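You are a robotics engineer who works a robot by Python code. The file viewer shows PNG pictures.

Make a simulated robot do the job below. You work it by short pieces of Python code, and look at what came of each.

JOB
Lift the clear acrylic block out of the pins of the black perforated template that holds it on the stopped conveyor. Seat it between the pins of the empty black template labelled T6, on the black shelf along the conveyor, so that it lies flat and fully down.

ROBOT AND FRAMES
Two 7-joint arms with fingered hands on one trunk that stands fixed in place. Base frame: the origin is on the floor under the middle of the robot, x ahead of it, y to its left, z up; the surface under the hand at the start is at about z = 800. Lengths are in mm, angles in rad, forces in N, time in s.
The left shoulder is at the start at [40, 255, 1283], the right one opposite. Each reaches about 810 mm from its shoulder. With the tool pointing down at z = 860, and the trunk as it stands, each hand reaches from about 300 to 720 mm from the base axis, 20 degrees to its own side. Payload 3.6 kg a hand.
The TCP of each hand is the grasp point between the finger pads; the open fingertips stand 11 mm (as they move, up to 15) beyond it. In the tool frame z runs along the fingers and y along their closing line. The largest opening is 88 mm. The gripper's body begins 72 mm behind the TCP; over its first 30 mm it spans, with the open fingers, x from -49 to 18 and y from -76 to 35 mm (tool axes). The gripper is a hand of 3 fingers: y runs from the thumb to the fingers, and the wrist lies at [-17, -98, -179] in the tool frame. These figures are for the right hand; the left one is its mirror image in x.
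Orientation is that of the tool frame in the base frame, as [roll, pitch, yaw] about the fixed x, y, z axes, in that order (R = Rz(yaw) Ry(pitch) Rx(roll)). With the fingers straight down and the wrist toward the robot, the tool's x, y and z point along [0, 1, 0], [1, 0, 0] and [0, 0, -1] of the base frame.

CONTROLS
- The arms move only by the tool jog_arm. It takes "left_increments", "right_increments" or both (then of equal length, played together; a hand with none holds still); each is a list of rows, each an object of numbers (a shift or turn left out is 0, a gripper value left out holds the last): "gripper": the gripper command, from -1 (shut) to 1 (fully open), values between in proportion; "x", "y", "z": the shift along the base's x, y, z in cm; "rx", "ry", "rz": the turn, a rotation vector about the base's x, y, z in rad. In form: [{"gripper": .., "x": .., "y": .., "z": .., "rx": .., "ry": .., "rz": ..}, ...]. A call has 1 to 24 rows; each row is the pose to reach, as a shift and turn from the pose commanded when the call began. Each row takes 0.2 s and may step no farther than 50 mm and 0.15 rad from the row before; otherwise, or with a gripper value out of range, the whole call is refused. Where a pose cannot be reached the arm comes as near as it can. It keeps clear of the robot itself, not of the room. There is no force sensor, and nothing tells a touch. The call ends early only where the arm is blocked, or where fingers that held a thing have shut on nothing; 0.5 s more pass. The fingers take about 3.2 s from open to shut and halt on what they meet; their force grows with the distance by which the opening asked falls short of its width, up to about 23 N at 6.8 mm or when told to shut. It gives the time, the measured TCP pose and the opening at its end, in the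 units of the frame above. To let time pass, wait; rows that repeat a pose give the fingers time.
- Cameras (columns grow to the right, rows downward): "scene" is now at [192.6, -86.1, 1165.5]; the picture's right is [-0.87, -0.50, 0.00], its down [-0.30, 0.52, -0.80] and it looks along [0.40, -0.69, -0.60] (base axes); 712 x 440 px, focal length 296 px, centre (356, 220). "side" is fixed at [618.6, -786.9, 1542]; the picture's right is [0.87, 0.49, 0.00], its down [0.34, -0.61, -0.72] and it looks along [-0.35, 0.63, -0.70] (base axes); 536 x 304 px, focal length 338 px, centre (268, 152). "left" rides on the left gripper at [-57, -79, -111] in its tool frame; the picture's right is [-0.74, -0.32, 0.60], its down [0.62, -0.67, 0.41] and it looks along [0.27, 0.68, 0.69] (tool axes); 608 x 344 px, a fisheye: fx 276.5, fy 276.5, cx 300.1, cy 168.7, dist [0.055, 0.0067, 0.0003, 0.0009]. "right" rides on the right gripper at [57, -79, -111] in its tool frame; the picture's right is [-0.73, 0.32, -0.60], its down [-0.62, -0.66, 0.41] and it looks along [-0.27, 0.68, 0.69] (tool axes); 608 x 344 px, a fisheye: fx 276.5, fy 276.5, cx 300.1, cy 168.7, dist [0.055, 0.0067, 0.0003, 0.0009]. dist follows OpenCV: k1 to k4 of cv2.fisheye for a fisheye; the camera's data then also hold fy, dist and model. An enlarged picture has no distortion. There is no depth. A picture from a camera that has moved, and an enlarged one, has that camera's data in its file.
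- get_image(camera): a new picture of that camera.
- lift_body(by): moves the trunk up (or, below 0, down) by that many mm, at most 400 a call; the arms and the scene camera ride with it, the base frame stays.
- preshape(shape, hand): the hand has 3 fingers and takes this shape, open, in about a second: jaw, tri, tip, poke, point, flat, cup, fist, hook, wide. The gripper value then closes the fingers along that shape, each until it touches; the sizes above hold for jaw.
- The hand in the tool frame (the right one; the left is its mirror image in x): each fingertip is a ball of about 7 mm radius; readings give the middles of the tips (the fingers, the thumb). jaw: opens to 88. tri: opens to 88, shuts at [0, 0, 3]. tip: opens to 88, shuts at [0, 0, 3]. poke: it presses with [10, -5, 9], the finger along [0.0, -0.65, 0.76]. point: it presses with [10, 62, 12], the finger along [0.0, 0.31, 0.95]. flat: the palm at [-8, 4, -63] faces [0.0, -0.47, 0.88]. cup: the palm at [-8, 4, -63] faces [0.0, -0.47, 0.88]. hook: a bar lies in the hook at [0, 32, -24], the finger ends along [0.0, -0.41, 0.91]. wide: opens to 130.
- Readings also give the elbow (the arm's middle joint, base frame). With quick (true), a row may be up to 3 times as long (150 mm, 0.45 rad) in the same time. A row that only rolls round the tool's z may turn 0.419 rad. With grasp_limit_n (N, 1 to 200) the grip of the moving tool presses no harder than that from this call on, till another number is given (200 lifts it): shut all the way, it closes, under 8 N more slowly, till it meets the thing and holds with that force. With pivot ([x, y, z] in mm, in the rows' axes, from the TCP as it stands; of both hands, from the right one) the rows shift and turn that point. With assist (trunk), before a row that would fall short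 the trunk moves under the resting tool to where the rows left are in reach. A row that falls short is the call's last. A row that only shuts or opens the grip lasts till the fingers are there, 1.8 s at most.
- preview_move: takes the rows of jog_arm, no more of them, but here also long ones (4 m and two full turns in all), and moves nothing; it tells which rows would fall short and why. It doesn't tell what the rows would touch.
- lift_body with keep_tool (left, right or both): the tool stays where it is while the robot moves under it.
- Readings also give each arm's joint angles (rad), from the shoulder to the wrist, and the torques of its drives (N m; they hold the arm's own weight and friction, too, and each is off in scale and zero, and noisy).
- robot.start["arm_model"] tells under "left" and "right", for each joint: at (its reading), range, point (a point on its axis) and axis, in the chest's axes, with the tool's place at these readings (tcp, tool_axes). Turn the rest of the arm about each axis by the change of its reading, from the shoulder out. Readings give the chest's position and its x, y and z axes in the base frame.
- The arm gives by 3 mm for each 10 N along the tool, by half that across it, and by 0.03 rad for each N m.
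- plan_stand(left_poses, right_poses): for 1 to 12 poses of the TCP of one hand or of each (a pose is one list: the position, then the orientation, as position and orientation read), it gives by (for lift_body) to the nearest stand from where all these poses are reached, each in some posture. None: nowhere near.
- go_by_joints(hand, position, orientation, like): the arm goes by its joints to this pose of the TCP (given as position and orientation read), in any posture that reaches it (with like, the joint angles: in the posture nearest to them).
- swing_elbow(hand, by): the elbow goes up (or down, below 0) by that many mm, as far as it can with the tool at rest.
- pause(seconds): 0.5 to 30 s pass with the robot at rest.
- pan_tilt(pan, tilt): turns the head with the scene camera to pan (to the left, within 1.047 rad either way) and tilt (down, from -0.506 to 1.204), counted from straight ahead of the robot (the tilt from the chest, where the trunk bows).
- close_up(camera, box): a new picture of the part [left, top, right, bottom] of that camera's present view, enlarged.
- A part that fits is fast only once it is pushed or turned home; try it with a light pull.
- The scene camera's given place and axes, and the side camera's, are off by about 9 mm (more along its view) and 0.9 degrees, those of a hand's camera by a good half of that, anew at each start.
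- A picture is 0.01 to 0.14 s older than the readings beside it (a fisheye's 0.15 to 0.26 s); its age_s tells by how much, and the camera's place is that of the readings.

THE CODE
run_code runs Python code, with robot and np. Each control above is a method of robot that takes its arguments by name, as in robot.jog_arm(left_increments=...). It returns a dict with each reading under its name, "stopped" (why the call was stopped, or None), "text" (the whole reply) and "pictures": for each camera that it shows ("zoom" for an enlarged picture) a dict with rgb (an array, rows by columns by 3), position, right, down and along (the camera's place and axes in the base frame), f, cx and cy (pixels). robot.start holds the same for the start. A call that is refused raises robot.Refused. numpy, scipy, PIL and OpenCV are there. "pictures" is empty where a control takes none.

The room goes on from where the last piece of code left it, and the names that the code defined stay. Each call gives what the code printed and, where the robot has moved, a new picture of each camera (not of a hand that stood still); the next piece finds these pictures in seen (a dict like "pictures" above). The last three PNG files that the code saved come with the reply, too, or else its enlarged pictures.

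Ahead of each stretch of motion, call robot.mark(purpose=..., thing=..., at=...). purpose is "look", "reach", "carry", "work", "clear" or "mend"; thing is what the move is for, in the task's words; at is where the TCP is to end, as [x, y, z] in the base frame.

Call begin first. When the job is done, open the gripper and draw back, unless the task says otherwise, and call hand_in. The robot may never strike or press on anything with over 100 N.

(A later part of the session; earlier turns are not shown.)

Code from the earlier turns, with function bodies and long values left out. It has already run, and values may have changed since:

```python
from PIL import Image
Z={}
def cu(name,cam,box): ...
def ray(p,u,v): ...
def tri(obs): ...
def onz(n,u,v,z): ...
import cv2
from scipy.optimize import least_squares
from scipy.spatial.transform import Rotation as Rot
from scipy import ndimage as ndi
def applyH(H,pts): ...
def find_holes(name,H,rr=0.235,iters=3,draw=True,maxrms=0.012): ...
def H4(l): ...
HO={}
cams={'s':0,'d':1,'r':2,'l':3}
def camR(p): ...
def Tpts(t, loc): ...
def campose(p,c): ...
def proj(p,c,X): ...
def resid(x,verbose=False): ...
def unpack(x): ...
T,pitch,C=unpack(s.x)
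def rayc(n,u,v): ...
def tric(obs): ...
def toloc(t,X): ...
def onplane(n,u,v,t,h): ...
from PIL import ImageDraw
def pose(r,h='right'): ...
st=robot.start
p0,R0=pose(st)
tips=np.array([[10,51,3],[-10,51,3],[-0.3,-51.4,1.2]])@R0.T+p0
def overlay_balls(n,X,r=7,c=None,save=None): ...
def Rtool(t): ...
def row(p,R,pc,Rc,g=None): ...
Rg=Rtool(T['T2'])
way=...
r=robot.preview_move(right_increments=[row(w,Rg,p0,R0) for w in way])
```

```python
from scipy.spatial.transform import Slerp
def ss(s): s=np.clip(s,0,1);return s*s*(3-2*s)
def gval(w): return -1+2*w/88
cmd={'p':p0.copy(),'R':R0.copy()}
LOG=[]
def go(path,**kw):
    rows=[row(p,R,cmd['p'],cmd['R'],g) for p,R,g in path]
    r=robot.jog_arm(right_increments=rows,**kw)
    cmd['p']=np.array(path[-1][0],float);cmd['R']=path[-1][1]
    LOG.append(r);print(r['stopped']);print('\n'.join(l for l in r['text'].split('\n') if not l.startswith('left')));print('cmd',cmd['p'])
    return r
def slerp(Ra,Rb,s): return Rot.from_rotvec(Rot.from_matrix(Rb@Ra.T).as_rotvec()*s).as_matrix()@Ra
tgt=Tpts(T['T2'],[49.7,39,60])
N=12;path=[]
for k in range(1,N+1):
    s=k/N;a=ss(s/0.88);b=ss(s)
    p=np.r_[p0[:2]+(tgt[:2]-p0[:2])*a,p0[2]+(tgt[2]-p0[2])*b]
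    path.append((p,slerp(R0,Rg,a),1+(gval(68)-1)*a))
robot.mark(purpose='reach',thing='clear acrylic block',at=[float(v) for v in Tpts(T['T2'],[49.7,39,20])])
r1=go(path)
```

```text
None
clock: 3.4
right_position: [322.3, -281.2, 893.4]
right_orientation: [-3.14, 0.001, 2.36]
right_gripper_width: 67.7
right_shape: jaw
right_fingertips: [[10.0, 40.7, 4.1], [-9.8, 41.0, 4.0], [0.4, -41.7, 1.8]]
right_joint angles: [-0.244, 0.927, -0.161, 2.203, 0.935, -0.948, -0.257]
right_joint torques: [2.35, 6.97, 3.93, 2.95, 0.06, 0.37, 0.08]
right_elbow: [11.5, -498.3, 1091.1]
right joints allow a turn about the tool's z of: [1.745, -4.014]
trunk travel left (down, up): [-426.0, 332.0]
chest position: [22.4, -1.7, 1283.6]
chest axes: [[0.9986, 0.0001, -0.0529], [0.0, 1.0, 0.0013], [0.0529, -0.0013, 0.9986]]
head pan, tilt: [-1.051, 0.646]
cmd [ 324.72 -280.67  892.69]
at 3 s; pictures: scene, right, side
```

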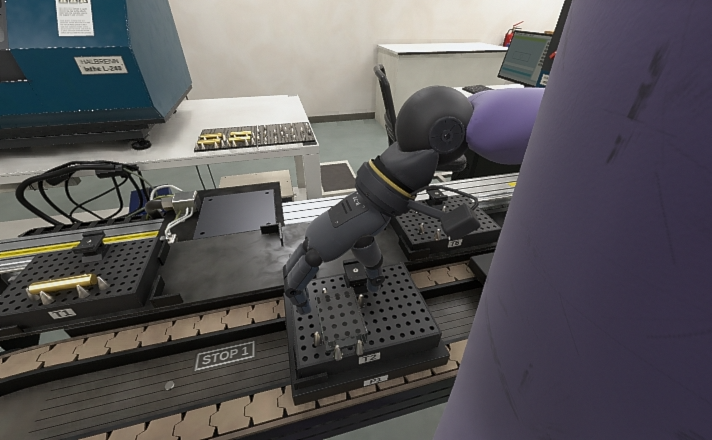

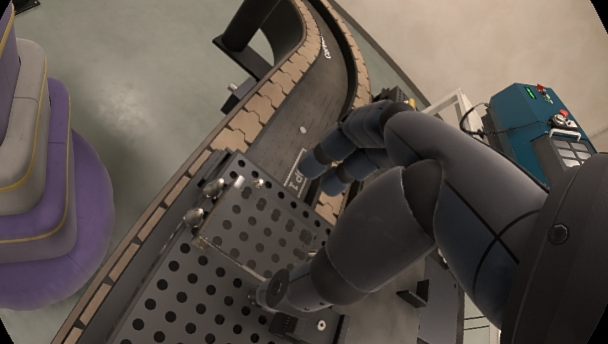

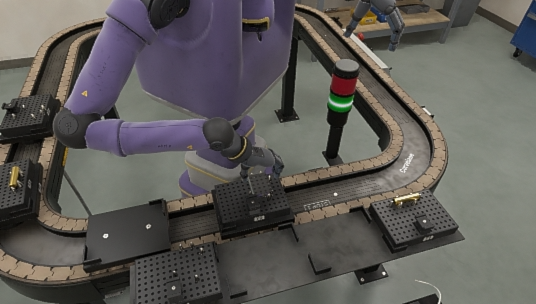

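```python
def Hpred(n,t,c=None):
    c=C[cams[n[0]]] if c is None else c
    g=np.array([[0,0],[12,0],[12,8],[0,8],[6,4]],float)
    return cv2.findHomography(g,proj(Z[n],c,Tpts(T[t],np.c_[g*pitch,np.zeros(5)])),0)[0]
def auto_holes(n,t,c=None,maxrms=0.02):
    H=Hpred(n,t,c);g=ndi.gaussian_filter(cv2.cvtColor(Z[n]['rgb'],cv2.COLOR_RGB2GRAY).astype(float),2)
    G=np.array([[i,j] for i in range(13) for j in range(9)],float);best=None
    ang=np.linspace(0,2*np.pi,8,endpoint=False);ring=np.stack([np.cos(ang),np.sin(ang)],1)
    for di in np.arange(-.45,.46,.05):
        for dj in np.arange(-.45,.46,.05):
            def v(r):
                uv=applyH(H,(G[:,None]+[di,dj]+r*ring[None]).reshape(-1,2))
                return np.log(ndi.map_coordinates(g,[uv[:,1],uv[:,0]],order=1,mode='nearest')+5).mean()
            sc=v(0.34)-v(0.15)
            if best is None or sc>best[0]:best=(sc,di,dj)
    H=H@np.array([[1,0,best[1]],[0,1,best[2]],[0,0,1]]);print('shift',best)
    HO[n,t]=find_holes(n,H,maxrms=maxrms,iters=4)
cu('r1_T2','right',[130,140,350,344]);auto_holes('r1_T2','T2')
cu('s1_T2','scene',[270,245,450,385]);auto_holes('s1_T2','T2')
cu('d1_T2','side',[205,160,305,230]);auto_holes('d1_T2','T2')
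p1,R1=pose(r1);tips1=np.array(r1['right_fingertips'])@R1.T+p1
for n in ['r1_T2','s1_T2','d1_T2']: overlay_balls(n,tips1)
```

```text
r1_T2 (608, 608, 3) {'position': array([ 225.4, -295.3, 1003.5]), 'right': array([ 0.74, -0.29,  0.6 ]), 'down': array([-0.03, -0.91, -0.41]), 'along': array([ 0.67,  0.29, -0.69]), 'f': 612.2, 'cx': 482.0, 'cy': 91.0, 'age_s': 0.244}
shift (np.float64(0.3906783749463969), np.float64(0.04999999999999988), np.float64(-0.20000000000000007))
r1_T2 35 holes, rms px 0.029 R 0.246
s1_T2 (440, 712, 3) {'position': array([ 192.4,  -85.8, 1165.6]), 'right': array([-0.87, -0.5 ,  0.  ]), 'down': array([-0.3 ,  0.52, -0.8 ]), 'along': array([ 0.4 , -0.69, -0.6 ]), 'f': 931.9, 'cx': 343.4, 'cy': -78.6, 'age_s': 0.04}
shift (np.float64(0.6012542642516423), np.float64(-1.1102230246251565e-16), np.float64(-1.1102230246251565e-16))
s1_T2 61 holes, rms px 0.062 R 0.239
d1_T2 (304, 536, 3) {'position': array([ 618.6, -786.9, 1542. ]), 'right': array([0.87, 0.49, 0.  ]), 'down': array([ 0.34, -0.61, -0.72]), 'along': array([-0.35,  0.63, -0.7 ]), 'f': 1466.9, 'cx': 324.5, 'cy': -34.7, 'age_s': 0.041}
shift (np.float64(0.336073627707417), np.float64(-1.1102230246251565e-16), np.float64(-1.1102230246251565e-16))
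d1_T2 73 holes, rms px 0.061 R 0.238
r1_T2 [[506.14  88.82]] mm/px 0.2860831765403242
r1_T2 [[555.44 129.72]] mm/px 0.29490892709030736
r1_T2 [[427.7  392.38]] mm/px 0.19674323600601112
s1_T2 [[190.15 192.11]] mm/px 0.3544598635469949
s1_T2 [[182.32 149.38]] mm/px 0.3708356702503269
s1_T2 [[403.44 122.84]] mm/px 0.37983864046599203
d1_T2 [[346.97  41.21]] mm/px 0.6133803632468174
d1_T2 [[356.95  64.12]] mm/px 0.6040868256562891
d1_T2 [[219.45  77.43]] mm/px 0.5961744410156283
at 3 s; pictures: o_r1_T2.png, o_s1_T2.png, o_d1_T2.png
```

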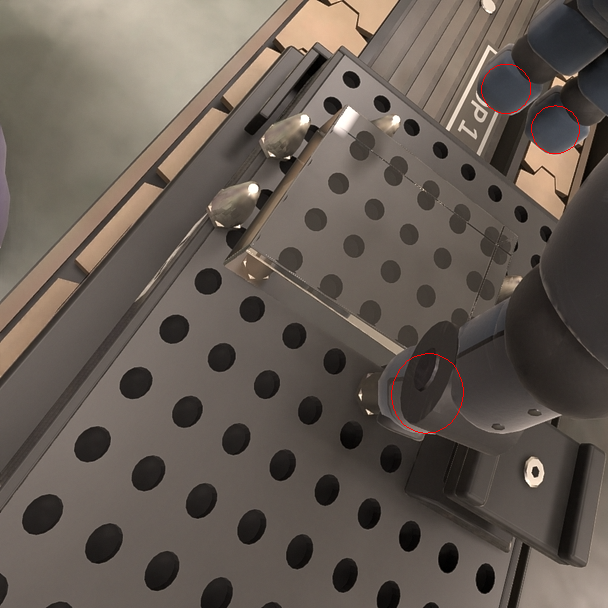

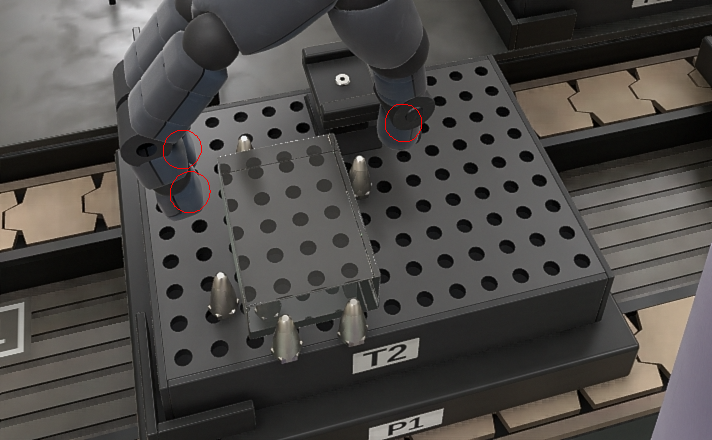

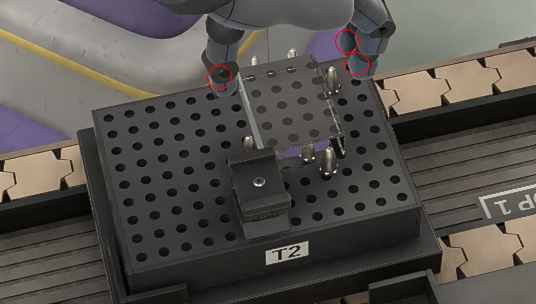

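```python
def pnp(n,t,pit=None):
    # camera pose in template frame
    pit=pitch if pit is None else pit
    o,H=HO[n,t];X=Tpts(T[t],np.c_[o[:,:2]*pit,np.zeros(len(o))])
    s=least_squares(lambda c:(proj(Z[n],c,X)-o[:,2:4]).ravel(),C[cams[n[0]]],x_scale='jac')
    print(n,t,'rms',np.sqrt((s.fun**2).mean()).round(3),s.x[:3],s.x[3:]*1000);return s.x
c1={k:pnp(k+'1_T2','T2') for k in 'rsd'}
print(C[:,:3],C[:,3:]*1000)
cu('s1_f','scene',[282,268,392,322])
cu('d1_f','side',[245,160,295,187])
cu('r1_f','right',[250,140,360,320])
```

```text
r1_T2 T2 rms 0.031 [ 0.25  0.58 -0.77] [-1.96 -3.86  2.73]
s1_T2 T2 rms 0.044 [ 1.02 -0.3   5.41] [ 15.3   -0.97 -11.04]
d1_T2 T2 rms 0.043 [ 3.27 -0.8  -9.68] [ 1.98  7.01 -3.71]
[[ 0.9  -0.34  5.43]
 [ 3.06 -1.12 -9.53]
 [-1.45 -1.36 -3.21]
 [ 2.15  0.08  0.08]] [[ 15.28  -0.6  -11.  ]
 [  1.66   7.19  -3.75]
 [ -1.    -3.75   3.9 ]
 [ -0.08   2.05   1.45]]
s1_f (440, 712, 3) {'position': array([ 192.4,  -85.8, 1165.6]), 'right': array([-0.87, -0.5 ,  0.  ]), 'down': array([-0.3 ,  0.52, -0.8 ]), 'along': array([ 0.4 , -0.69, -0.6 ]), 'f': 1919.2, 'cx': 479.0, 'cy': -265.5, 'age_s': 0.04}
d1_f (304, 536, 3) {'position': array([ 618.6, -786.9, 1542. ]), 'right': array([0.87, 0.49, 0.  ]), 'down': array([ 0.34, -0.61, -0.72]), 'along': array([-0.35,  0.63, -0.7 ]), 'f': 3620.8, 'cx': 246.6, 'cy': -78.5, 'age_s': 0.041}
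r1_f (608, 608, 3) {'position': array([ 225.4, -295.3, 1003.5]), 'right': array([ 0.74, -0.29,  0.6 ]), 'down': array([-0.03, -0.91, -0.41]), 'along': array([ 0.67,  0.29, -0.69]), 'f': 854.8, 'cx': 286.7, 'cy': 89.9, 'age_s': 0.244}
at 3 s; pictures: s1_f.png, d1_f.png, r1_f.png
```

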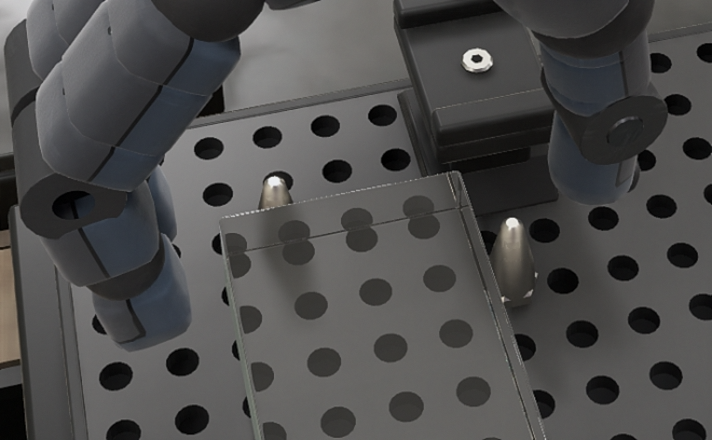

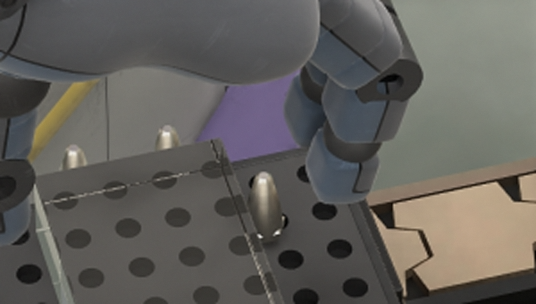

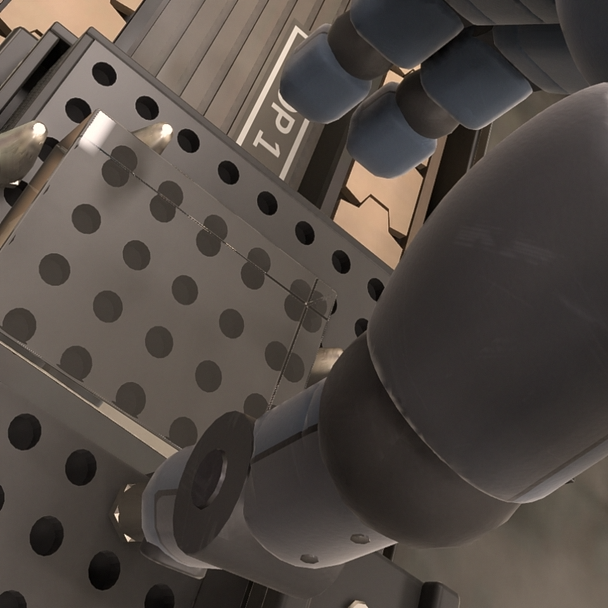

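```python
def rayk(n,u,v,c):
    p=Z[n];o,R=campose(p,c)
    d=R@np.array([(u+0.5-p['cx'])/p['f'],(v+0.5-p['cy'])/p['f'],1]);return o,d/np.linalg.norm(d)
def trik(obs,cc):
    A=np.zeros((3,3));b=np.zeros(3);rs=[]
    for n,u,v in obs:
        o,d=rayk(n,u,v,cc[n[0]]);M=np.eye(3)-np.outer(d,d);A+=M;b+=M@o;rs.append((o,M))
    X=np.linalg.solve(A,b)
    return X,np.array([np.linalg.norm(M@(X-o)) for o,M in rs])
print('reported tips local',toloc(T['T2'],tips1),'tcp',toloc(T['T2'],p1))
for k,o in {'index':[('s1_f',143,303),('r1_f',322,80),('d1_f',315,120)],
 'middle':[('r1_f',390,134),('d1_f',341,170)],
 'thumb':[('s1_f',591,163),('r1_f',198,508),('d1_T2',225,84)],
 'thumbdisc':[('s1_f',625,132),('r1_f',209,479)]}.items():
    X,e=trik(o,c1);print(k,toloc(T['T2'],X),e)
# bundle with pose noise
def resid2(x):
    Tt,pit,Cc=unpack(x[:34]);n0=x[34:40];n1=x[40:46];r=[]
    for (n,t),(o,H) in HO.items():
        X=Tpts(Tt[t],np.c_[o[:,:2]*pit,np.zeros(len(o))]);c=Cc[cams[n[0]]].copy()
        if n.startswith('s1'):continue
        if n.startswith('r_'):c+=n0
        if n.startswith('r1'):c+=n1
        r.append((proj(Z[n],c,X)-o[:,2:4]).ravel()/0.2)
    for k,i in cams.items():
        s=1 if k in 'sd' else 0.55
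        r.append(Cc[i,:3]/(np.array([4.5,4.5,7])*s));r.append(Cc[i,3:]/(0.009*s))
    for nn in (n0,n1): r.append(nn/np.array([.4,.4,.4,.0015,.0015,.0015]))
    return np.concatenate(r)
s2=least_squares(resid2,np.r_[T['T2'],T['T6'],pitch,C.ravel(),np.zeros(12)],x_scale='jac')
Tb,pb,Cb=unpack(s2.x[:34]);print(Tb,pb*100,Cb[:,:3],Cb[:,3:]*1000);print(np.sqrt(np.diag(np.linalg.inv(s2.jac.T@s2.jac)))[:10])
print('tips local (refit)',toloc(Tb['T2'],tips1))
```

```text
reported tips local [[11.11 27.58 56.54]
 [10.77 47.38 56.66]
 [93.49 37.35 58.98]] tcp [51.78 37.66 60.71]
index [ 7.83 29.69 53.77] [1.1  1.18 0.62]
middle [ 8.04 49.33 56.07] [0.32 0.32]
thumb [91.63 39.56 54.23] [0.66 0.86 0.92]
thumbdisc [94.51 30.74 71.25] [0.53 0.53]
{'T2': array([ 328.7 , -220.6 ,  835.44,   -2.35]), 'T6': array([ 298.17, -489.41,  831.43,   -2.35])} [1323.26 1355.78] [[ 5.14 -2.32  5.6 ]
 [-0.85 -2.38 -8.21]
 [-0.11  1.8  -5.28]
 [ 4.85  0.17 -3.11]] [[ 15.2   -1.07 -11.33]
 [  1.65   6.83  -4.12]
 [ -1.1   -3.91   2.81]
 [ -1.29   3.11   1.19]]
[0.94 0.89 2.1  0.   0.77 0.79 2.11 0.   0.03 0.03]
tips local (refit) [[ 6.78 28.16 53.79]
 [ 6.45 47.96 53.9 ]
 [89.16 37.89 56.23]]
at 3 s; pictures: none, as the robot has not moved
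```

```python
T,pitch,C=Tb,np.array([13.231,13.556]),Cb
def dloc(t,d): return Rot.from_euler('z',T[t][3]).as_matrix()@np.asarray(d,float)
ps=cmd['p'].copy();d=dloc('T2',[1.05,0.8,-40.3]);N=6
path=[(ps+np.r_[d[:2]*ss(k/N/0.6),d[2]*ss(k/N)],cmd['R'],None) for k in range(1,N+1)]
robot.mark(purpose='reach',thing='clear acrylic block',at=[float(v) for v in p1+d])
r2=go(path)
p2,R2=pose(r2);tips2=np.array(r2['right_fingertips'])@R2.T+p2
print(toloc(T['T2'],p2),toloc(T['T2'],tips2))
cu('r2_T2','right',[170,120,390,344]);auto_holes('r2_T2','T2')
cu('s2_T2','scene',[285,270,405,370]);auto_holes('s2_T2','T2')
cu('d2_T2','side',[225,160,295,205]);auto_holes('d2_T2','T2')
```

```text
None
clock: 4.9
right_position: [323.0, -281.1, 854.4]
right_orientation: [-3.14, 0.001, 2.36]
right_gripper_width: 67.7
right_shape: jaw
right_fingertips: [[10.0, 40.7, 4.1], [-9.8, 41.0, 4.0], [0.4, -41.7, 1.8]]
right_joint angles: [-0.241, 0.878, -0.225, 2.094, 0.911, -0.869, -0.333]
right_joint torques: [2.63, 7.27, 3.21, 3.04, 0.17, 0.45, 0.01]
right_elbow: [9.3, -493.0, 1078.3]
right joints allow a turn about the tool's z of: [1.396, -4.014]
trunk travel left (down, up): [-426.0, 332.0]
chest position: [22.5, -1.7, 1283.6]
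chest axes: [[0.9986, 0.0001, -0.053], [0.0, 1.0, 0.0013], [0.053, -0.0013, 0.9986]]
head pan, tilt: [-1.051, 0.646]
cmd [ 324.55 -281.98  852.39]
[46.89 38.64 18.96] [[ 6.21 28.58 14.79]
 [ 5.88 48.38 14.9 ]
 [88.6  38.31 17.23]]
r2_T2 (608, 608, 3) {'position': array([ 226.2, -297.7,  964.7]), 'right': array([ 0.74, -0.29,  0.6 ]), 'down': array([-0.03, -0.91, -0.41]), 'along': array([ 0.67,  0.29, -0.69]), 'f': 635.0, 'cx': 364.6, 'cy': 120.1, 'age_s': 0.254}
shift (np.float64(0.1990271772997012), np.float64(0.04999999999999988), np.float64(0.14999999999999986))
r2_T2 18 holes, rms px 0.188 R 0.246
s2_T2 (440, 712, 3) {'position': array([ 192.4,  -85.8, 1165.6]), 'right': array([-0.87, -0.5 ,  0.  ]), 'down': array([-0.3 ,  0.52, -0.8 ]), 'along': array([ 0.4 , -0.69, -0.6 ]), 'f': 1304.6, 'cx': 404.4, 'cy': -220.0, 'age_s': 0.017}
shift (np.float64(0.574509456138343), np.float64(-1.1102230246251565e-16), np.float64(-1.1102230246251565e-16))
s2_T2 39 holes, rms px 0.098 R 0.242
d2_T2 (304, 536, 3) {'position': array([ 618.6, -786.9, 1542. ]), 'right': array([0.87, 0.49, 0.  ]), 'down': array([ 0.34, -0.61, -0.72]), 'along': array([-0.35,  0.63, -0.7 ]), 'f': 2281.8, 'cx': 322.0, 'cy': -54.0, 'age_s': 0.018}
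shift (np.float64(0.26942150915226115), np.float64(-1.1102230246251565e-16), np.float64(-1.1102230246251565e-16))
d2_T2 32 holes, rms px 0.079 R 0.242
at 5 s; pictures: scene, right, side, r2_T2.png, s2_T2.png, d2_T2.png
```

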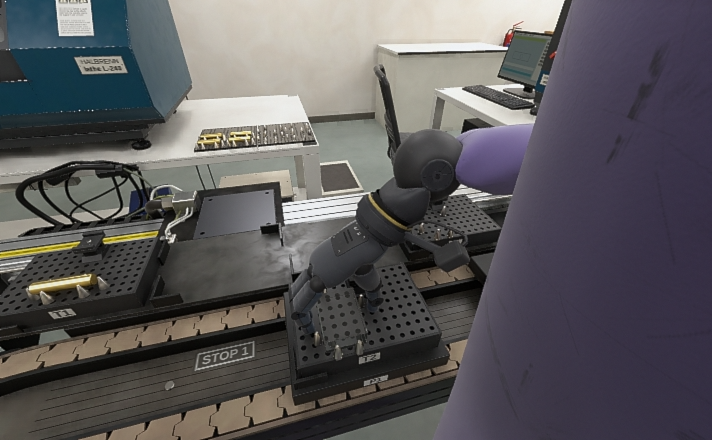

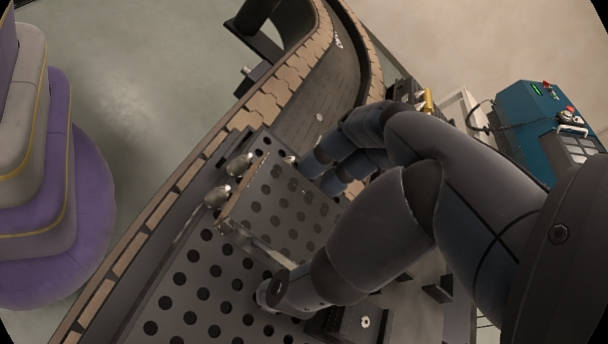

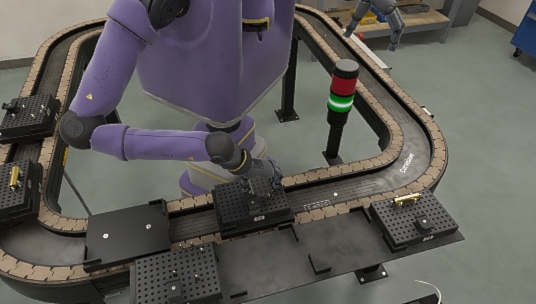

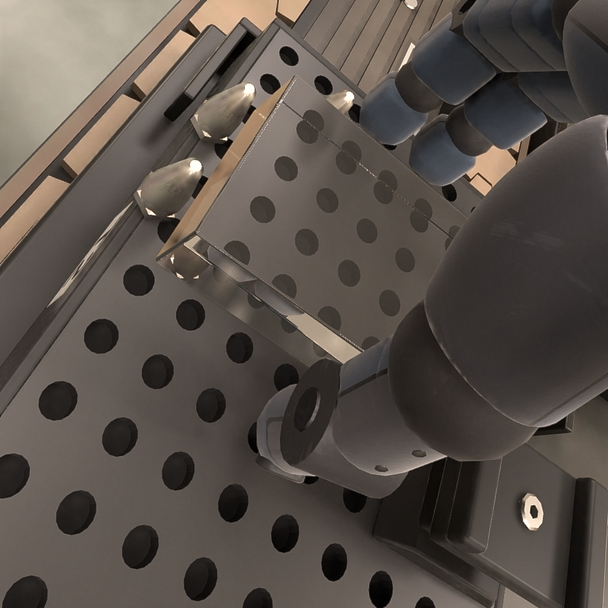

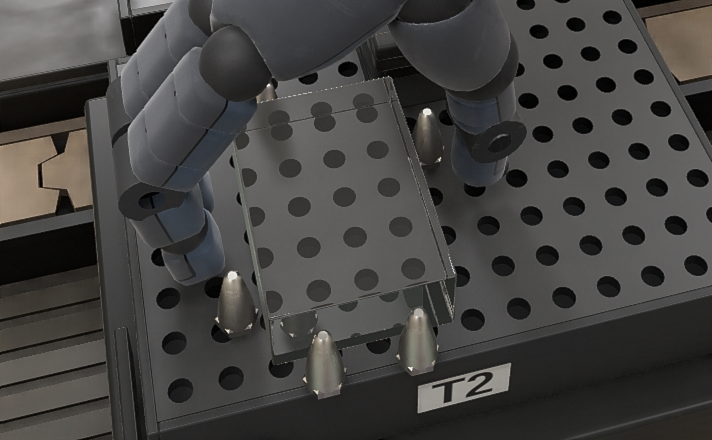

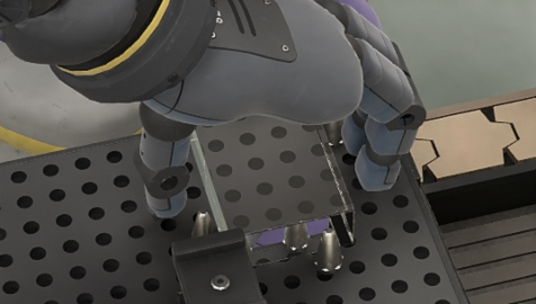

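```python
def pnp(n,t,pit=None):
    pit=pitch if pit is None else pit
    o,H=HO[n,t];X=Tpts(T[t],np.c_[o[:,:2]*pit,np.zeros(len(o))])
    s=least_squares(lambda c:(proj(Z[n],c,X)-o[:,2:4]).ravel(),C[cams[n[0]]],x_scale='jac')
    s=least_squares(lambda c:(proj(Z[n],c,X)-o[:,2:4]).ravel(),s.x,x_scale='jac',loss='cauchy',f_scale=0.08)
    print(n,t,'med',np.median(np.abs(s.fun)).round(3),s.x[:3],s.x[3:]*1000);return s.x
c1={k:pnp(k+'1_T2','T2') for k in 'rsd'}
c2={k:pnp(k+'2_T2','T2') for k in 'rsd'}
o1,Rc1=campose(Z['r1_T2'],c1['r']);o2,Rc2=campose(Z['r2_T2'],c2['r'])
print(toloc(T['T2'],o1),toloc(T['T2'],o2),Rot.from_matrix(Rc2@Rc1.T).as_rotvec()*1000)
for k,o in {'index':[('s1_f',143,303),('r1_f',322,80),('d1_f',315,120)],
 'middle':[('r1_f',390,134),('d1_f',341,170)],
 'thumb':[('s1_f',591,163),('r1_f',198,508),('d1_T2',225,84)]}.items():
    X,e=trik(o,c1);print(k,toloc(T['T2'],o2+Rc2@Rc1.T@(X-o1)),e)
X,e=trik([('s2_T2',479,160),('r2_T2',294,437),('d2_T2',166,197)],c2);print(toloc(T['T2'],X),e)
```

```text
r1_T2 T2 med 0.021 [-0.05  2.02 -4.9 ] [-1.56 -4.09  2.36]
s1_T2 T2 med 0.023 [ 5.22 -2.25  5.62] [ 15.26  -1.37 -11.37]
d1_T2 T2 med 0.029 [-0.66 -2.1  -8.23] [ 1.94  6.65 -4.11]
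r2_T2 T2 med 0.018 [-0.59 -1.14 -8.52] [-1.65 -4.62  1.5 ]
s2_T2 T2 med 0.021 [ 5.25 -2.28  5.64] [ 15.21  -1.42 -11.15]
d2_T2 T2 med 0.024 [-0.34 -1.93 -8.01] [ 2.11  6.23 -4.05]
[130.49 -20.59 170.56] [132.14 -21.67 135.22] [-0.2   1.06 -0.02]
index [ 9.56 28.42 18.07] [1.1  1.17 0.62]
middle [ 9.77 47.98 20.35] [0.32 0.32]
thumb [93.03 38.25 18.59] [0.65 0.86 0.92]
[93.17 39.49 15.14] [0.65 1.08 0.7 ]
at 5 s; pictures: none, as the robot has not moved
```

```python
def now():
    r=robot.get_image(camera='scene');return r
rr=now();print(rr['text'])
cu('r2_T2','right',[140,120,360,344]);auto_holes('r2_T2','T2')
cu('s2_T2','scene',[285,270,405,370]);auto_holes('s2_T2','T2')
c2={k:pnp(k+'2_T2','T2') for k in 'rsd'}
o2,Rc2=campose(Z['r2_T2'],c2['r'])
print(toloc(T['T2'],o1),toloc(T['T2'],o2),Rot.from_matrix(Rc2@Rc1.T).as_rotvec()*1000)
FT={}
for k,o in {'index':[('s1_f',143,303),('r1_f',322,80),('d1_f',315,120)],
 'middle':[('r1_f',390,134),('d1_f',341,170)],
 'thumb':[('s1_f',591,163),('r1_f',198,508),('d1_T2',225,84)]}.items():
    X,e=trik(o,c1);FT[k]=Rc1.T@(X-o1);print(k,toloc(T['T2'],o2+Rc2@FT[k]),e)
```

```text
taken
r2_T2 (608, 608, 3) {'position': array([ 226.2, -297.7,  964.7]), 'right': array([ 0.74, -0.29,  0.6 ]), 'down': array([-0.03, -0.91, -0.41]), 'along': array([ 0.67,  0.29, -0.69]), 'f': 610.8, 'cx': 451.2, 'cy': 119.6, 'age_s': 0.254}
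shift (np.float64(0.2377216667812787), np.float64(0.04999999999999988), np.float64(0.14999999999999986))
r2_T2 21 holes, rms px 0.138 R 0.246
s2_T2 (440, 712, 3) {'position': array([ 192.4,  -85.8, 1165.6]), 'right': array([-0.87, -0.5 ,  0.  ]), 'down': array([-0.3 ,  0.52, -0.8 ]), 'along': array([ 0.4 , -0.69, -0.6 ]), 'f': 1304.6, 'cx': 404.4, 'cy': -220.0, 'age_s': 0.017}
shift (np.float64(0.5737939681731912), np.float64(-1.1102230246251565e-16), np.float64(-1.1102230246251565e-16))
s2_T2 39 holes, rms px 0.067 R 0.242
r2_T2 T2 med 0.024 [-0.66 -1.17 -8.51] [-1.83 -4.28  1.27]
s2_T2 T2 med 0.02 [ 5.22 -2.29  5.64] [ 15.17  -1.36 -11.2 ]
d2_T2 T2 med 0.024 [-0.34 -1.93 -8.01] [ 2.11  6.23 -4.05]
[130.49 -20.59 170.56] [132.14 -21.74 135.18] [-0.5   0.74 -0.11]
index [ 9.57 28.41 18.06] [1.1  1.17 0.62]
middle [ 9.77 47.97 20.35] [0.32 0.32]
thumb [93.03 38.23 18.59] [0.65 0.86 0.92]
at 5 s; pictures: r2_T2.png, s2_T2.png
```

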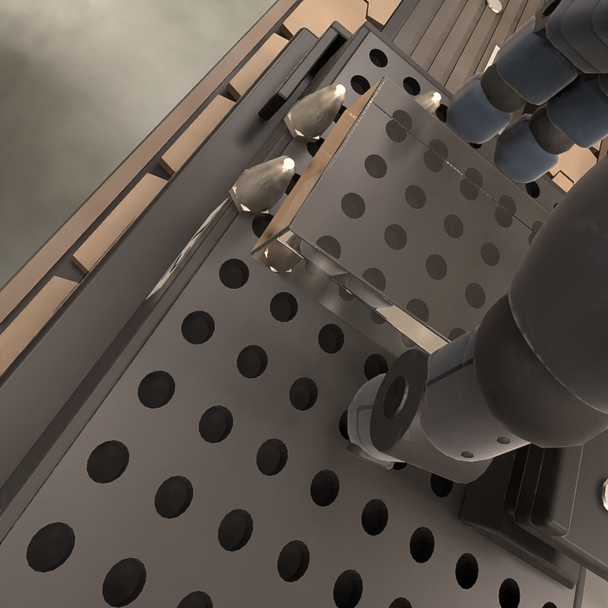

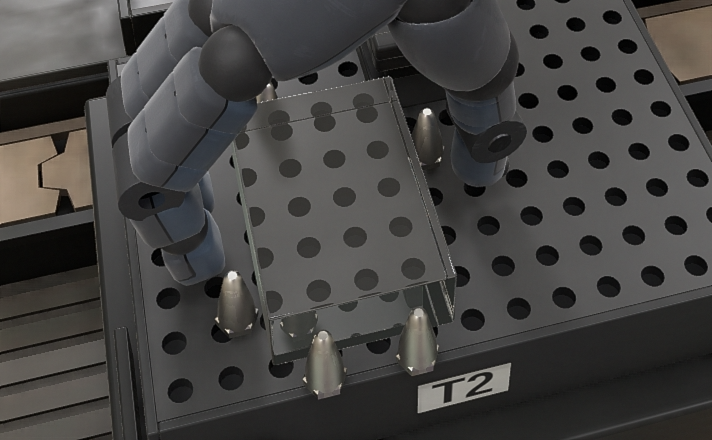

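```python
Xd,e=trik([('s1_f',625,132),('r1_f',209,479)],c1)
Xm,e=trik([('r1_f',390,134),('d1_f',341,170)],c1)
Xi,e=trik([('s1_f',143,303),('r1_f',322,80),('d1_f',315,120)],c1)
def patch_pts(n,c,X,r):
    o,R=campose(Z[n],c);v=(X-o)/np.linalg.norm(X-o);a=np.cross(v,[0,0,1.]);a/=np.linalg.norm(a);b=np.cross(v,a)
    g=np.mgrid[-r:r:41j,-r:r:41j].reshape(2,-1).T;g=g[np.linalg.norm(g,axis=1)<r];return X+g[:,:1]*a+g[:,1:]*b
def samp(n,c,X,sig=1):
    uv=proj(Z[n],c,X);im=Z[n]['rgb'].astype(float)
    v=np.stack([ndi.map_coordinates(ndi.gaussian_filter(im[...,k],sig),[uv[:,1],uv[:,0]],order=1) for k in range(3)],1);v=v-v.mean(0);return (v/v.std()).ravel()
items=[('s1_f','s2_T2',Xd,7),('s1_f','s2_T2',Xi,8),('d1_f','d2_T2',Xm,8)]
pp=[patch_pts(a,c1[a[0]],X,r) for a,b,X,r in items];ref=[samp(a,c1[a[0]],q,1.5) for (a,b,X,r),q in zip(items,pp)]
f=lambda d:np.concatenate([samp(b,c2[b[0]],q+d)-v for (a,b,X,r),q,v in zip(items,pp,ref)])
sd=least_squares(f,p2-p1,diff_step=None,loss='soft_l1',f_scale=0.3);print('seen shift',sd.x,'read',p2-p1,np.sqrt((sd.fun**2).mean()))
for k in FT: print(k,toloc(T['T2'],o1+Rc1@FT[k]+sd.x))
```

```text
seen shift [ -0.43  -1.27 -39.41] read [  0.7   0.1 -39. ] 0.6524662249159701
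index [ 9.   30.16 14.15]
middle [ 9.21 49.72 16.44]
thumb [92.47 39.99 14.61]
at 5 s; pictures: none, as the robot has not moved
```

```python
robot.mark(purpose='reach',thing='clear acrylic block',at=[float(v) for v in p2])
r3=go([(cmd['p'],cmd['R'],-1)])
p3,R3=pose(r3)
cu('r3_T2','right',[140,120,360,344]);auto_holes('r3_T2','T2')
cu('s3_T2','scene',[285,270,405,370]);auto_holes('s3_T2','T2')
cu('d3_T2','side',[225,160,295,205]);auto_holes('d3_T2','T2')
c3={k:pnp(k+'3_T2','T2') for k in 'rsd'}
o3,Rc3=campose(Z['r3_T2'],c3['r']);print(toloc(T['T2'],o3),Rot.from_matrix(Rc3@Rc1.T).as_rotvec()*1000)
```

```text
None
clock: 6.6
right_position: [322.8, -281.1, 854.5]
right_orientation: [-3.14, 0.001, 2.36]
right_gripper_width: 42.0
right_shape: jaw
right_fingertips: [[10.0, 31.0, 3.2], [-10.5, 31.1, 2.7], [0.3, -29.5, 2.0]]
right_joint angles: [-0.241, 0.878, -0.225, 2.096, 0.911, -0.869, -0.333]
right_joint torques: [2.96, 7.85, 3.9, 3.19, 0.14, 0.47, 0.06]
right_elbow: [9.3, -493.0, 1078.3]
right joints allow a turn about the tool's z of: [1.396, -4.014]
trunk travel left (down, up): [-426.0, 332.0]
chest position: [22.4, -1.7, 1283.6]
chest axes: [[0.9986, 0.0001, -0.053], [0.0, 1.0, 0.0013], [0.053, -0.0013, 0.9986]]
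head pan, tilt: [-1.051, 0.646]
cmd [ 324.55 -281.98  852.39]
r3_T2 (608, 608, 3) {'position': array([ 226.1, -297.6,  964.8]), 'right': array([ 0.74, -0.29,  0.6 ]), 'down': array([-0.03, -0.91, -0.41]), 'along': array([ 0.67,  0.29, -0.69]), 'f': 610.8, 'cx': 451.2, 'cy': 119.6, 'age_s': 0.254}
shift (np.float64(0.2785091960106003), np.float64(-1.1102230246251565e-16), np.float64(0.1999999999999999))
r3_T2 24 holes, rms px 0.089 R 0.246
s3_T2 (440, 712, 3) {'position': array([ 192.4,  -85.8, 1165.6]), 'right': array([-0.87, -0.5 ,  0.  ]), 'down': array([-0.3 ,  0.52, -0.8 ]), 'along': array([ 0.4 , -0.69, -0.6 ]), 'f': 1304.6, 'cx': 404.4, 'cy': -220.0, 'age_s': 0.017}
shift (np.float64(0.5948983312520206), np.float64(-1.1102230246251565e-16), np.float64(-1.1102230246251565e-16))
s3_T2 41 holes, rms px 0.039 R 0.242
d3_T2 (304, 536, 3) {'position': array([ 618.6, -786.9, 1542. ]), 'right': array([0.87, 0.49, 0.  ]), 'down': array([ 0.34, -0.61, -0.72]), 'along': array([-0.35,  0.63, -0.7 ]), 'f': 2281.8, 'cx': 322.0, 'cy': -54.0, 'age_s': 0.018}
shift (np.float64(0.2814030390302342), np.float64(-1.1102230246251565e-16), np.float64(-1.1102230246251565e-16))
d3_T2 36 holes, rms px 0.054 R 0.242
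r3_T2 T2 med 0.02 [-2.17  0.08 -6.07] [-1.36 -3.79  1.53]
s3_T2 T2 med 0.016 [ 5.27 -2.23  5.62] [ 15.28  -1.45 -11.21]
d3_T2 T2 med 0.024 [-0.55 -1.62 -8.09] [ 2.45  6.46 -4.15]
[131.8  -21.55 132.2 ] [-0.38  0.94 -0.24]
at 7 s; pictures: scene, right, side, r3_T2.png, s3_T2.png, d3_T2.png
```

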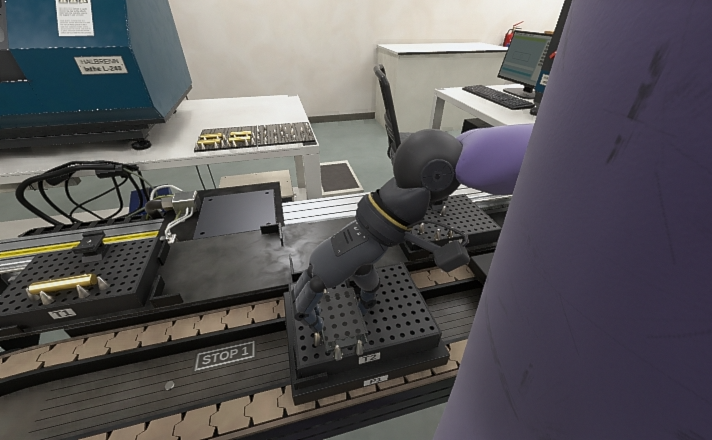

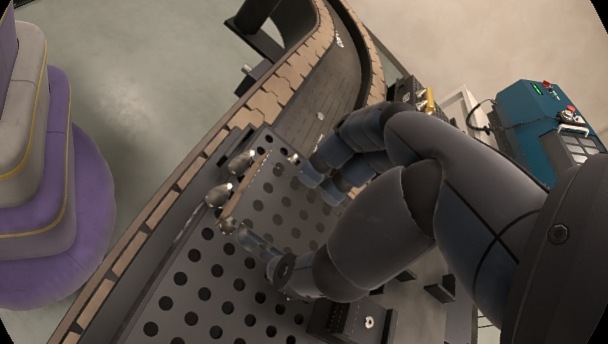

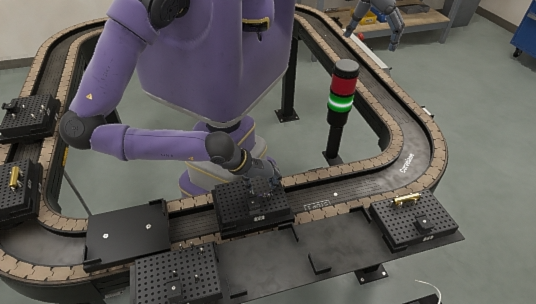

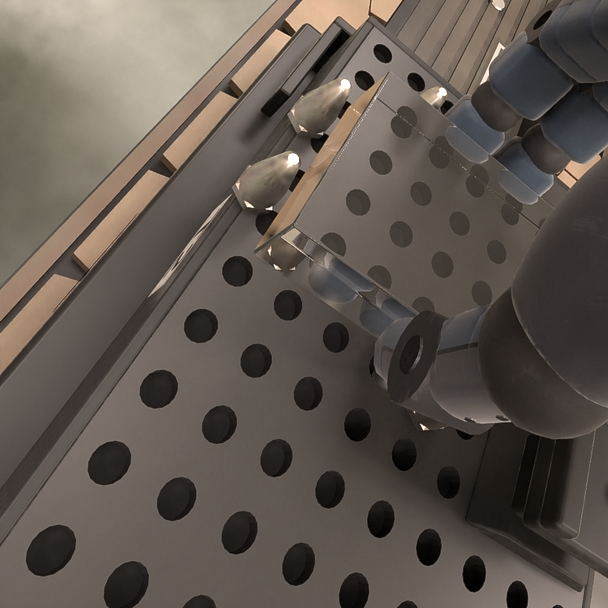

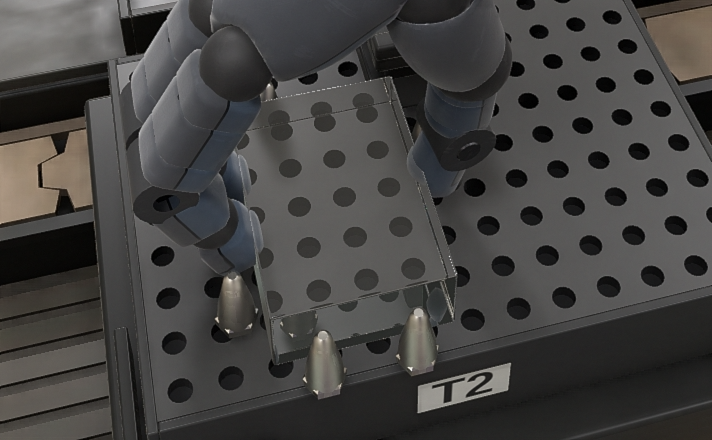

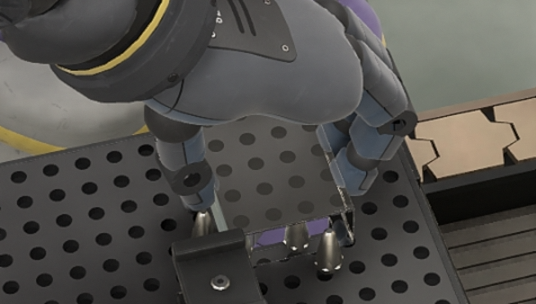

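```python
print('handle near edge',[onplane('s_T2',u,v,T['T2'],29) for u,v in [(305,84),(368,72)]])
def sss(s): s=np.clip(s,0,1);return s**3*(10-15*s+6*s*s)
ps=cmd['p'].copy()
D=Tpts(T['T6'],[49.55,35.5,0])-Tpts(T['T2'],[49.5,35.3,0]);print(D,T['T6'][3]-T['T2'][3])
N=20;path=[]
for k in range(1,N+1):
    a=sss((k-4)/15.0)
    z=60*ss(k/7)+(38+D[2]-60)*sss((k-13)/7)
    path.append((ps+np.r_[D[:2]*a,z],cmd['R'],None))
print(np.array([q[0]-ps for q in path]).T)
robot.mark(purpose='carry',thing='clear acrylic block',at=[float(v) for v in p3+D])
r4=go(path)
p4,R4=pose(r4)
cu('r4_T6','right',[140,120,360,344]);auto_holes('r4_T6','T6')
cu('s4_T6','scene',[385,170,505,250]);auto_holes('s4_T6','T6')
cu('d4_T6','side',[130,225,235,304]);auto_holes('d4_T6','T6')
c4={k:pnp(k+'4_T6','T6') for k in 'rsd'}
o4,Rc4=campose(Z['r4_T6'],c4['r']);print(toloc(T['T6'],o4),Rot.from_matrix(Rc4@Rc3.T).as_rotvec()*1000)
```

```text
handle near edge [array([69.73, 80.34, 29.  ]), array([99.88, 80.3 , 29.  ])]
[ -30.43 -268.98   -4.01] -2.859431292590031e-05
[[   0.      0.      0.      0.     -0.08   -0.58   -1.76   -3.71   -6.39   -9.66  -13.32  -17.11  -20.77  -24.04  -26.72  -28.67  -29.84  -30.35  -30.43
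   -30.43]
 [   0.      0.      0.      0.     -0.72   -5.17  -15.58  -32.78  -56.45  -85.39 -117.73 -151.25 -183.6  -212.53 -236.2  -253.4  -263.81 -268.26 -268.98
  -268.98]
 [   3.32   11.9    23.62   36.38   48.1    56.68   60.     60.     60.     60.     60.     60.     60.     59.39   56.24   50.43   43.56   37.75   34.6
    33.99]]
None
clock: 10.8
right_position: [292.6, -550.2, 886.9]
right_orientation: [-3.14, 0.001, 2.362]
right_gripper_width: 41.3
right_shape: jaw
right_fingertips: [[9.5, 29.9, 2.6], [-9.9, 30.1, 2.7], [0.3, -29.5, 2.0]]
right_joint angles: [-0.583, 1.04, 0.459, 1.531, 1.787, -1.068, -1.302]
right_joint torques: [1.81, 10.76, 5.65, 1.3, 0.42, 0.17, 0.09]
right_elbow: [-25.2, -530.1, 1148.1]
right joints allow a turn about the tool's z of: [5.411, -2.269]
trunk travel left (down, up): [-426.0, 332.0]
chest position: [22.3, -2.4, 1283.7]
chest axes: [[0.9986, 0.0001, -0.0528], [0.0, 1.0, 0.0019], [0.0528, -0.0019, 0.9986]]
head pan, tilt: [-1.051, 0.646]
cmd [ 294.12 -550.96  886.38]
r4_T6 (608, 608, 3) {'position': array([ 196.9, -566.5,  997.9]), 'right': array([ 0.75, -0.29,  0.6 ]), 'down': array([-0.02, -0.91, -0.41]), 'along': array([ 0.67,  0.29, -0.69]), 'f': 610.8, 'cx': 451.2, 'cy': 119.6, 'age_s': 0.254}
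shift (np.float64(0.32767442334497066), np.float64(0.09999999999999981), np.float64(0.09999999999999981))
r4_T6 29 holes, rms px 0.133 R 0.246
s4_T6 (440, 712, 3) {'position': array([ 192.2,  -86.4, 1165.7]), 'right': array([-0.87, -0.5 ,  0.  ]), 'down': array([-0.3 ,  0.52, -0.8 ]), 'along': array([ 0.4 , -0.69, -0.6 ]), 'f': 1630.7, 'cx': -133.5, 'cy': 275.0, 'age_s': 0.017}
shift (np.float64(0.7277634722593396), np.float64(-1.1102230246251565e-16), np.float64(-1.1102230246251565e-16))
s4_T6 76 holes, rms px 0.061 R 0.240
d4_T6 (304, 536, 3) {'position': array([ 618.6, -786.9, 1542. ]), 'right': array([0.87, 0.49, 0.  ]), 'down': array([ 0.34, -0.61, -0.72]), 'along': array([-0.35,  0.63, -0.7 ]), 'f': 1299.7, 'cx': 597.0, 'cy': -280.9, 'age_s': 0.018}
shift (np.float64(0.46207279807144497), np.float64(-1.1102230246251565e-16), np.float64(-1.1102230246251565e-16))
d4_T6 71 holes, rms px 0.110 R 0.238
r4_T6 T6 med 0.016 [ 0.08 -1.24 -7.6 ] [-1.12 -3.15  3.06]
s4_T6 T6 med 0.029 [ 5.08 -2.25  5.77] [ 15.4   -0.99 -11.33]
d4_T6 T6 med 0.029 [-0.31 -1.72 -8.01] [ 2.33  6.15 -3.82]
[130.37 -20.11 172.25] [ 1.29 -0.61  1.05]
at 11 s; pictures: scene, right, side, r4_T6.png, s4_T6.png, d4_T6.png
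```

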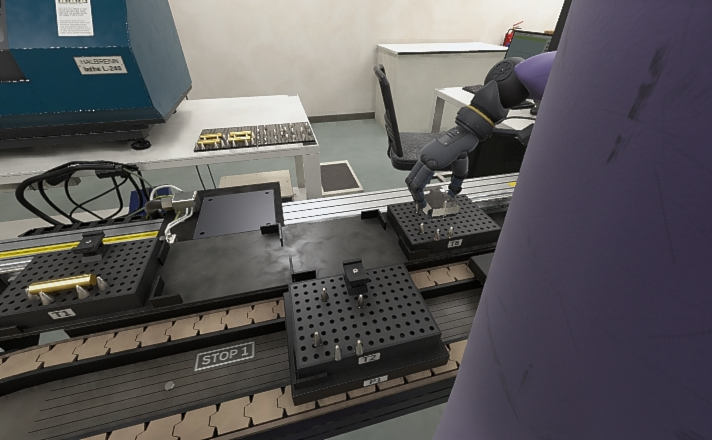

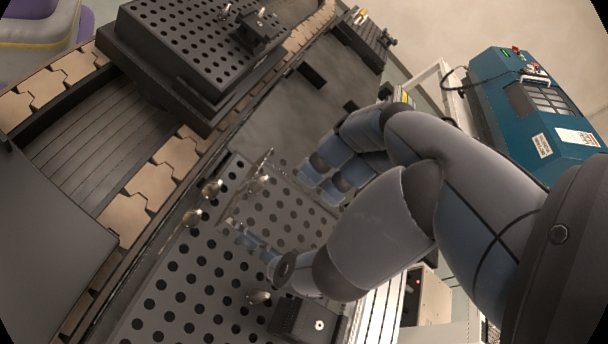

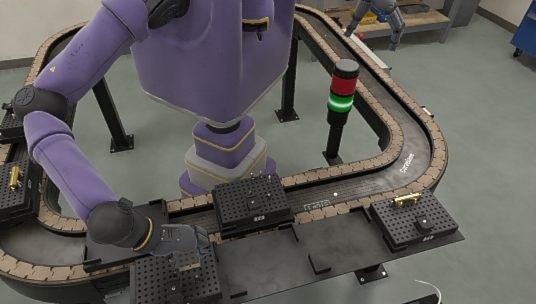

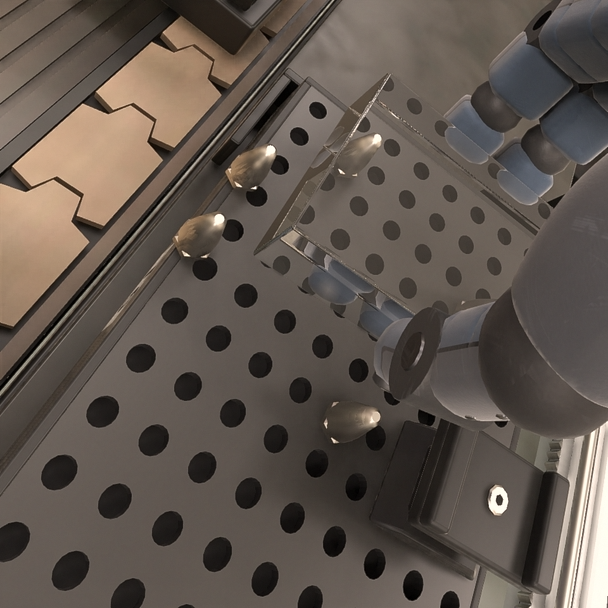

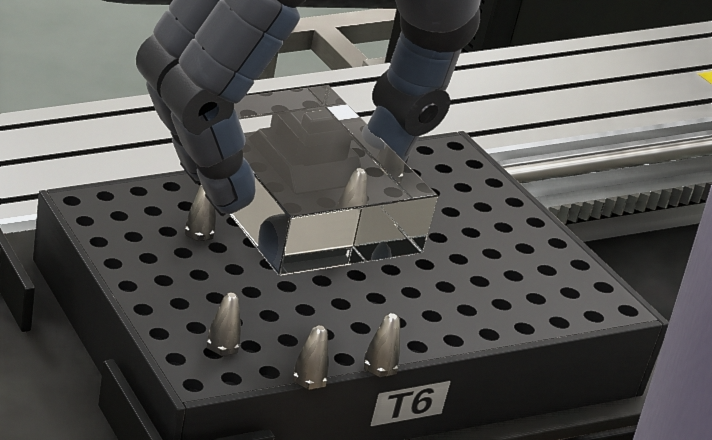

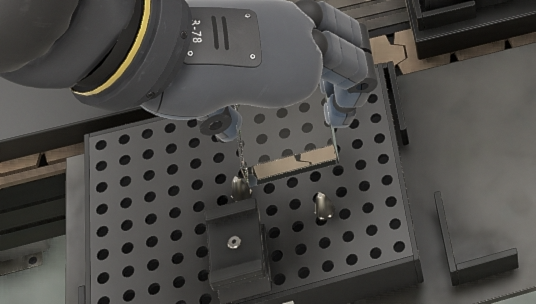

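```python
cu('s4_b','scene',[415,182,470,226])
cu('d4_b','side',[172,245,215,280])
cu('r4_b','right',[210,140,310,245])
BW,BL,BH=49.6,69.2,21.9
def corners(b,t):
    # b: centre-bottom local (3) + rotvec local (3); order: nl,nr,fr,fl bottom then top
    q=np.array([[sx*BW/2,sy*BL/2,h] for h in (0,BH) for sx,sy in ((-1,-1),(1,-1),(1,1),(-1,1))])
    return Tpts(T[t],q@Rot.from_rotvec(b[3:]).as_matrix().T+b[:3])
b4=np.array([48.2,36.7,38.5,0,0,0])
for n in ['s4_b','d4_b','r4_b']: print(n,proj(Z[n],c4[n[0]],corners(b4,'T6')).T)
```

```text
s4_b (440, 712, 3) {'position': array([ 192.2,  -86.4, 1165.7]), 'right': array([-0.87, -0.5 ,  0.  ]), 'down': array([-0.3 ,  0.52, -0.8 ]), 'along': array([ 0.4 , -0.69, -0.6 ]), 'f': 2965.0, 'cx': -509.0, 'cy': 380.0, 'age_s': 0.017}
d4_b (304, 536, 3) {'position': array([ 618.6, -786.9, 1542. ]), 'right': array([0.87, 0.49, 0.  ]), 'down': array([ 0.34, -0.61, -0.72]), 'along': array([-0.35,  0.63, -0.7 ]), 'f': 2933.7, 'cx': 915.1, 'cy': -807.8, 'age_s': 0.018}
r4_b (608, 608, 3) {'position': array([ 196.9, -566.5,  997.9]), 'right': array([ 0.75, -0.29,  0.6 ]), 'down': array([-0.02, -0.91, -0.41]), 'along': array([ 0.67,  0.29, -0.69]), 'f': 1527.3, 'cx': 537.9, 'cy': 163.6, 'age_s': 0.254}
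s4_b [[236.51 499.54 310.14  69.08 257.62 527.04 330.51  84.07]
 [375.6  334.14 129.89 163.44 268.03 227.76  29.1   61.49]]
d4_b [[294.82 101.92 126.61 331.94 282.86  85.83 109.96 319.97]
 [-43.39   2.93 249.15 196.3  -89.22 -42.57 205.93 152.56]]
r4_b [[275.48  33.89 594.99 713.48 378.66 135.5  743.78 843.85]
 [143.49 507.01 891.25 494.82  52.77 436.41 871.31 444.25]]
at 11 s; pictures: s4_b.png, d4_b.png, r4_b.png
```

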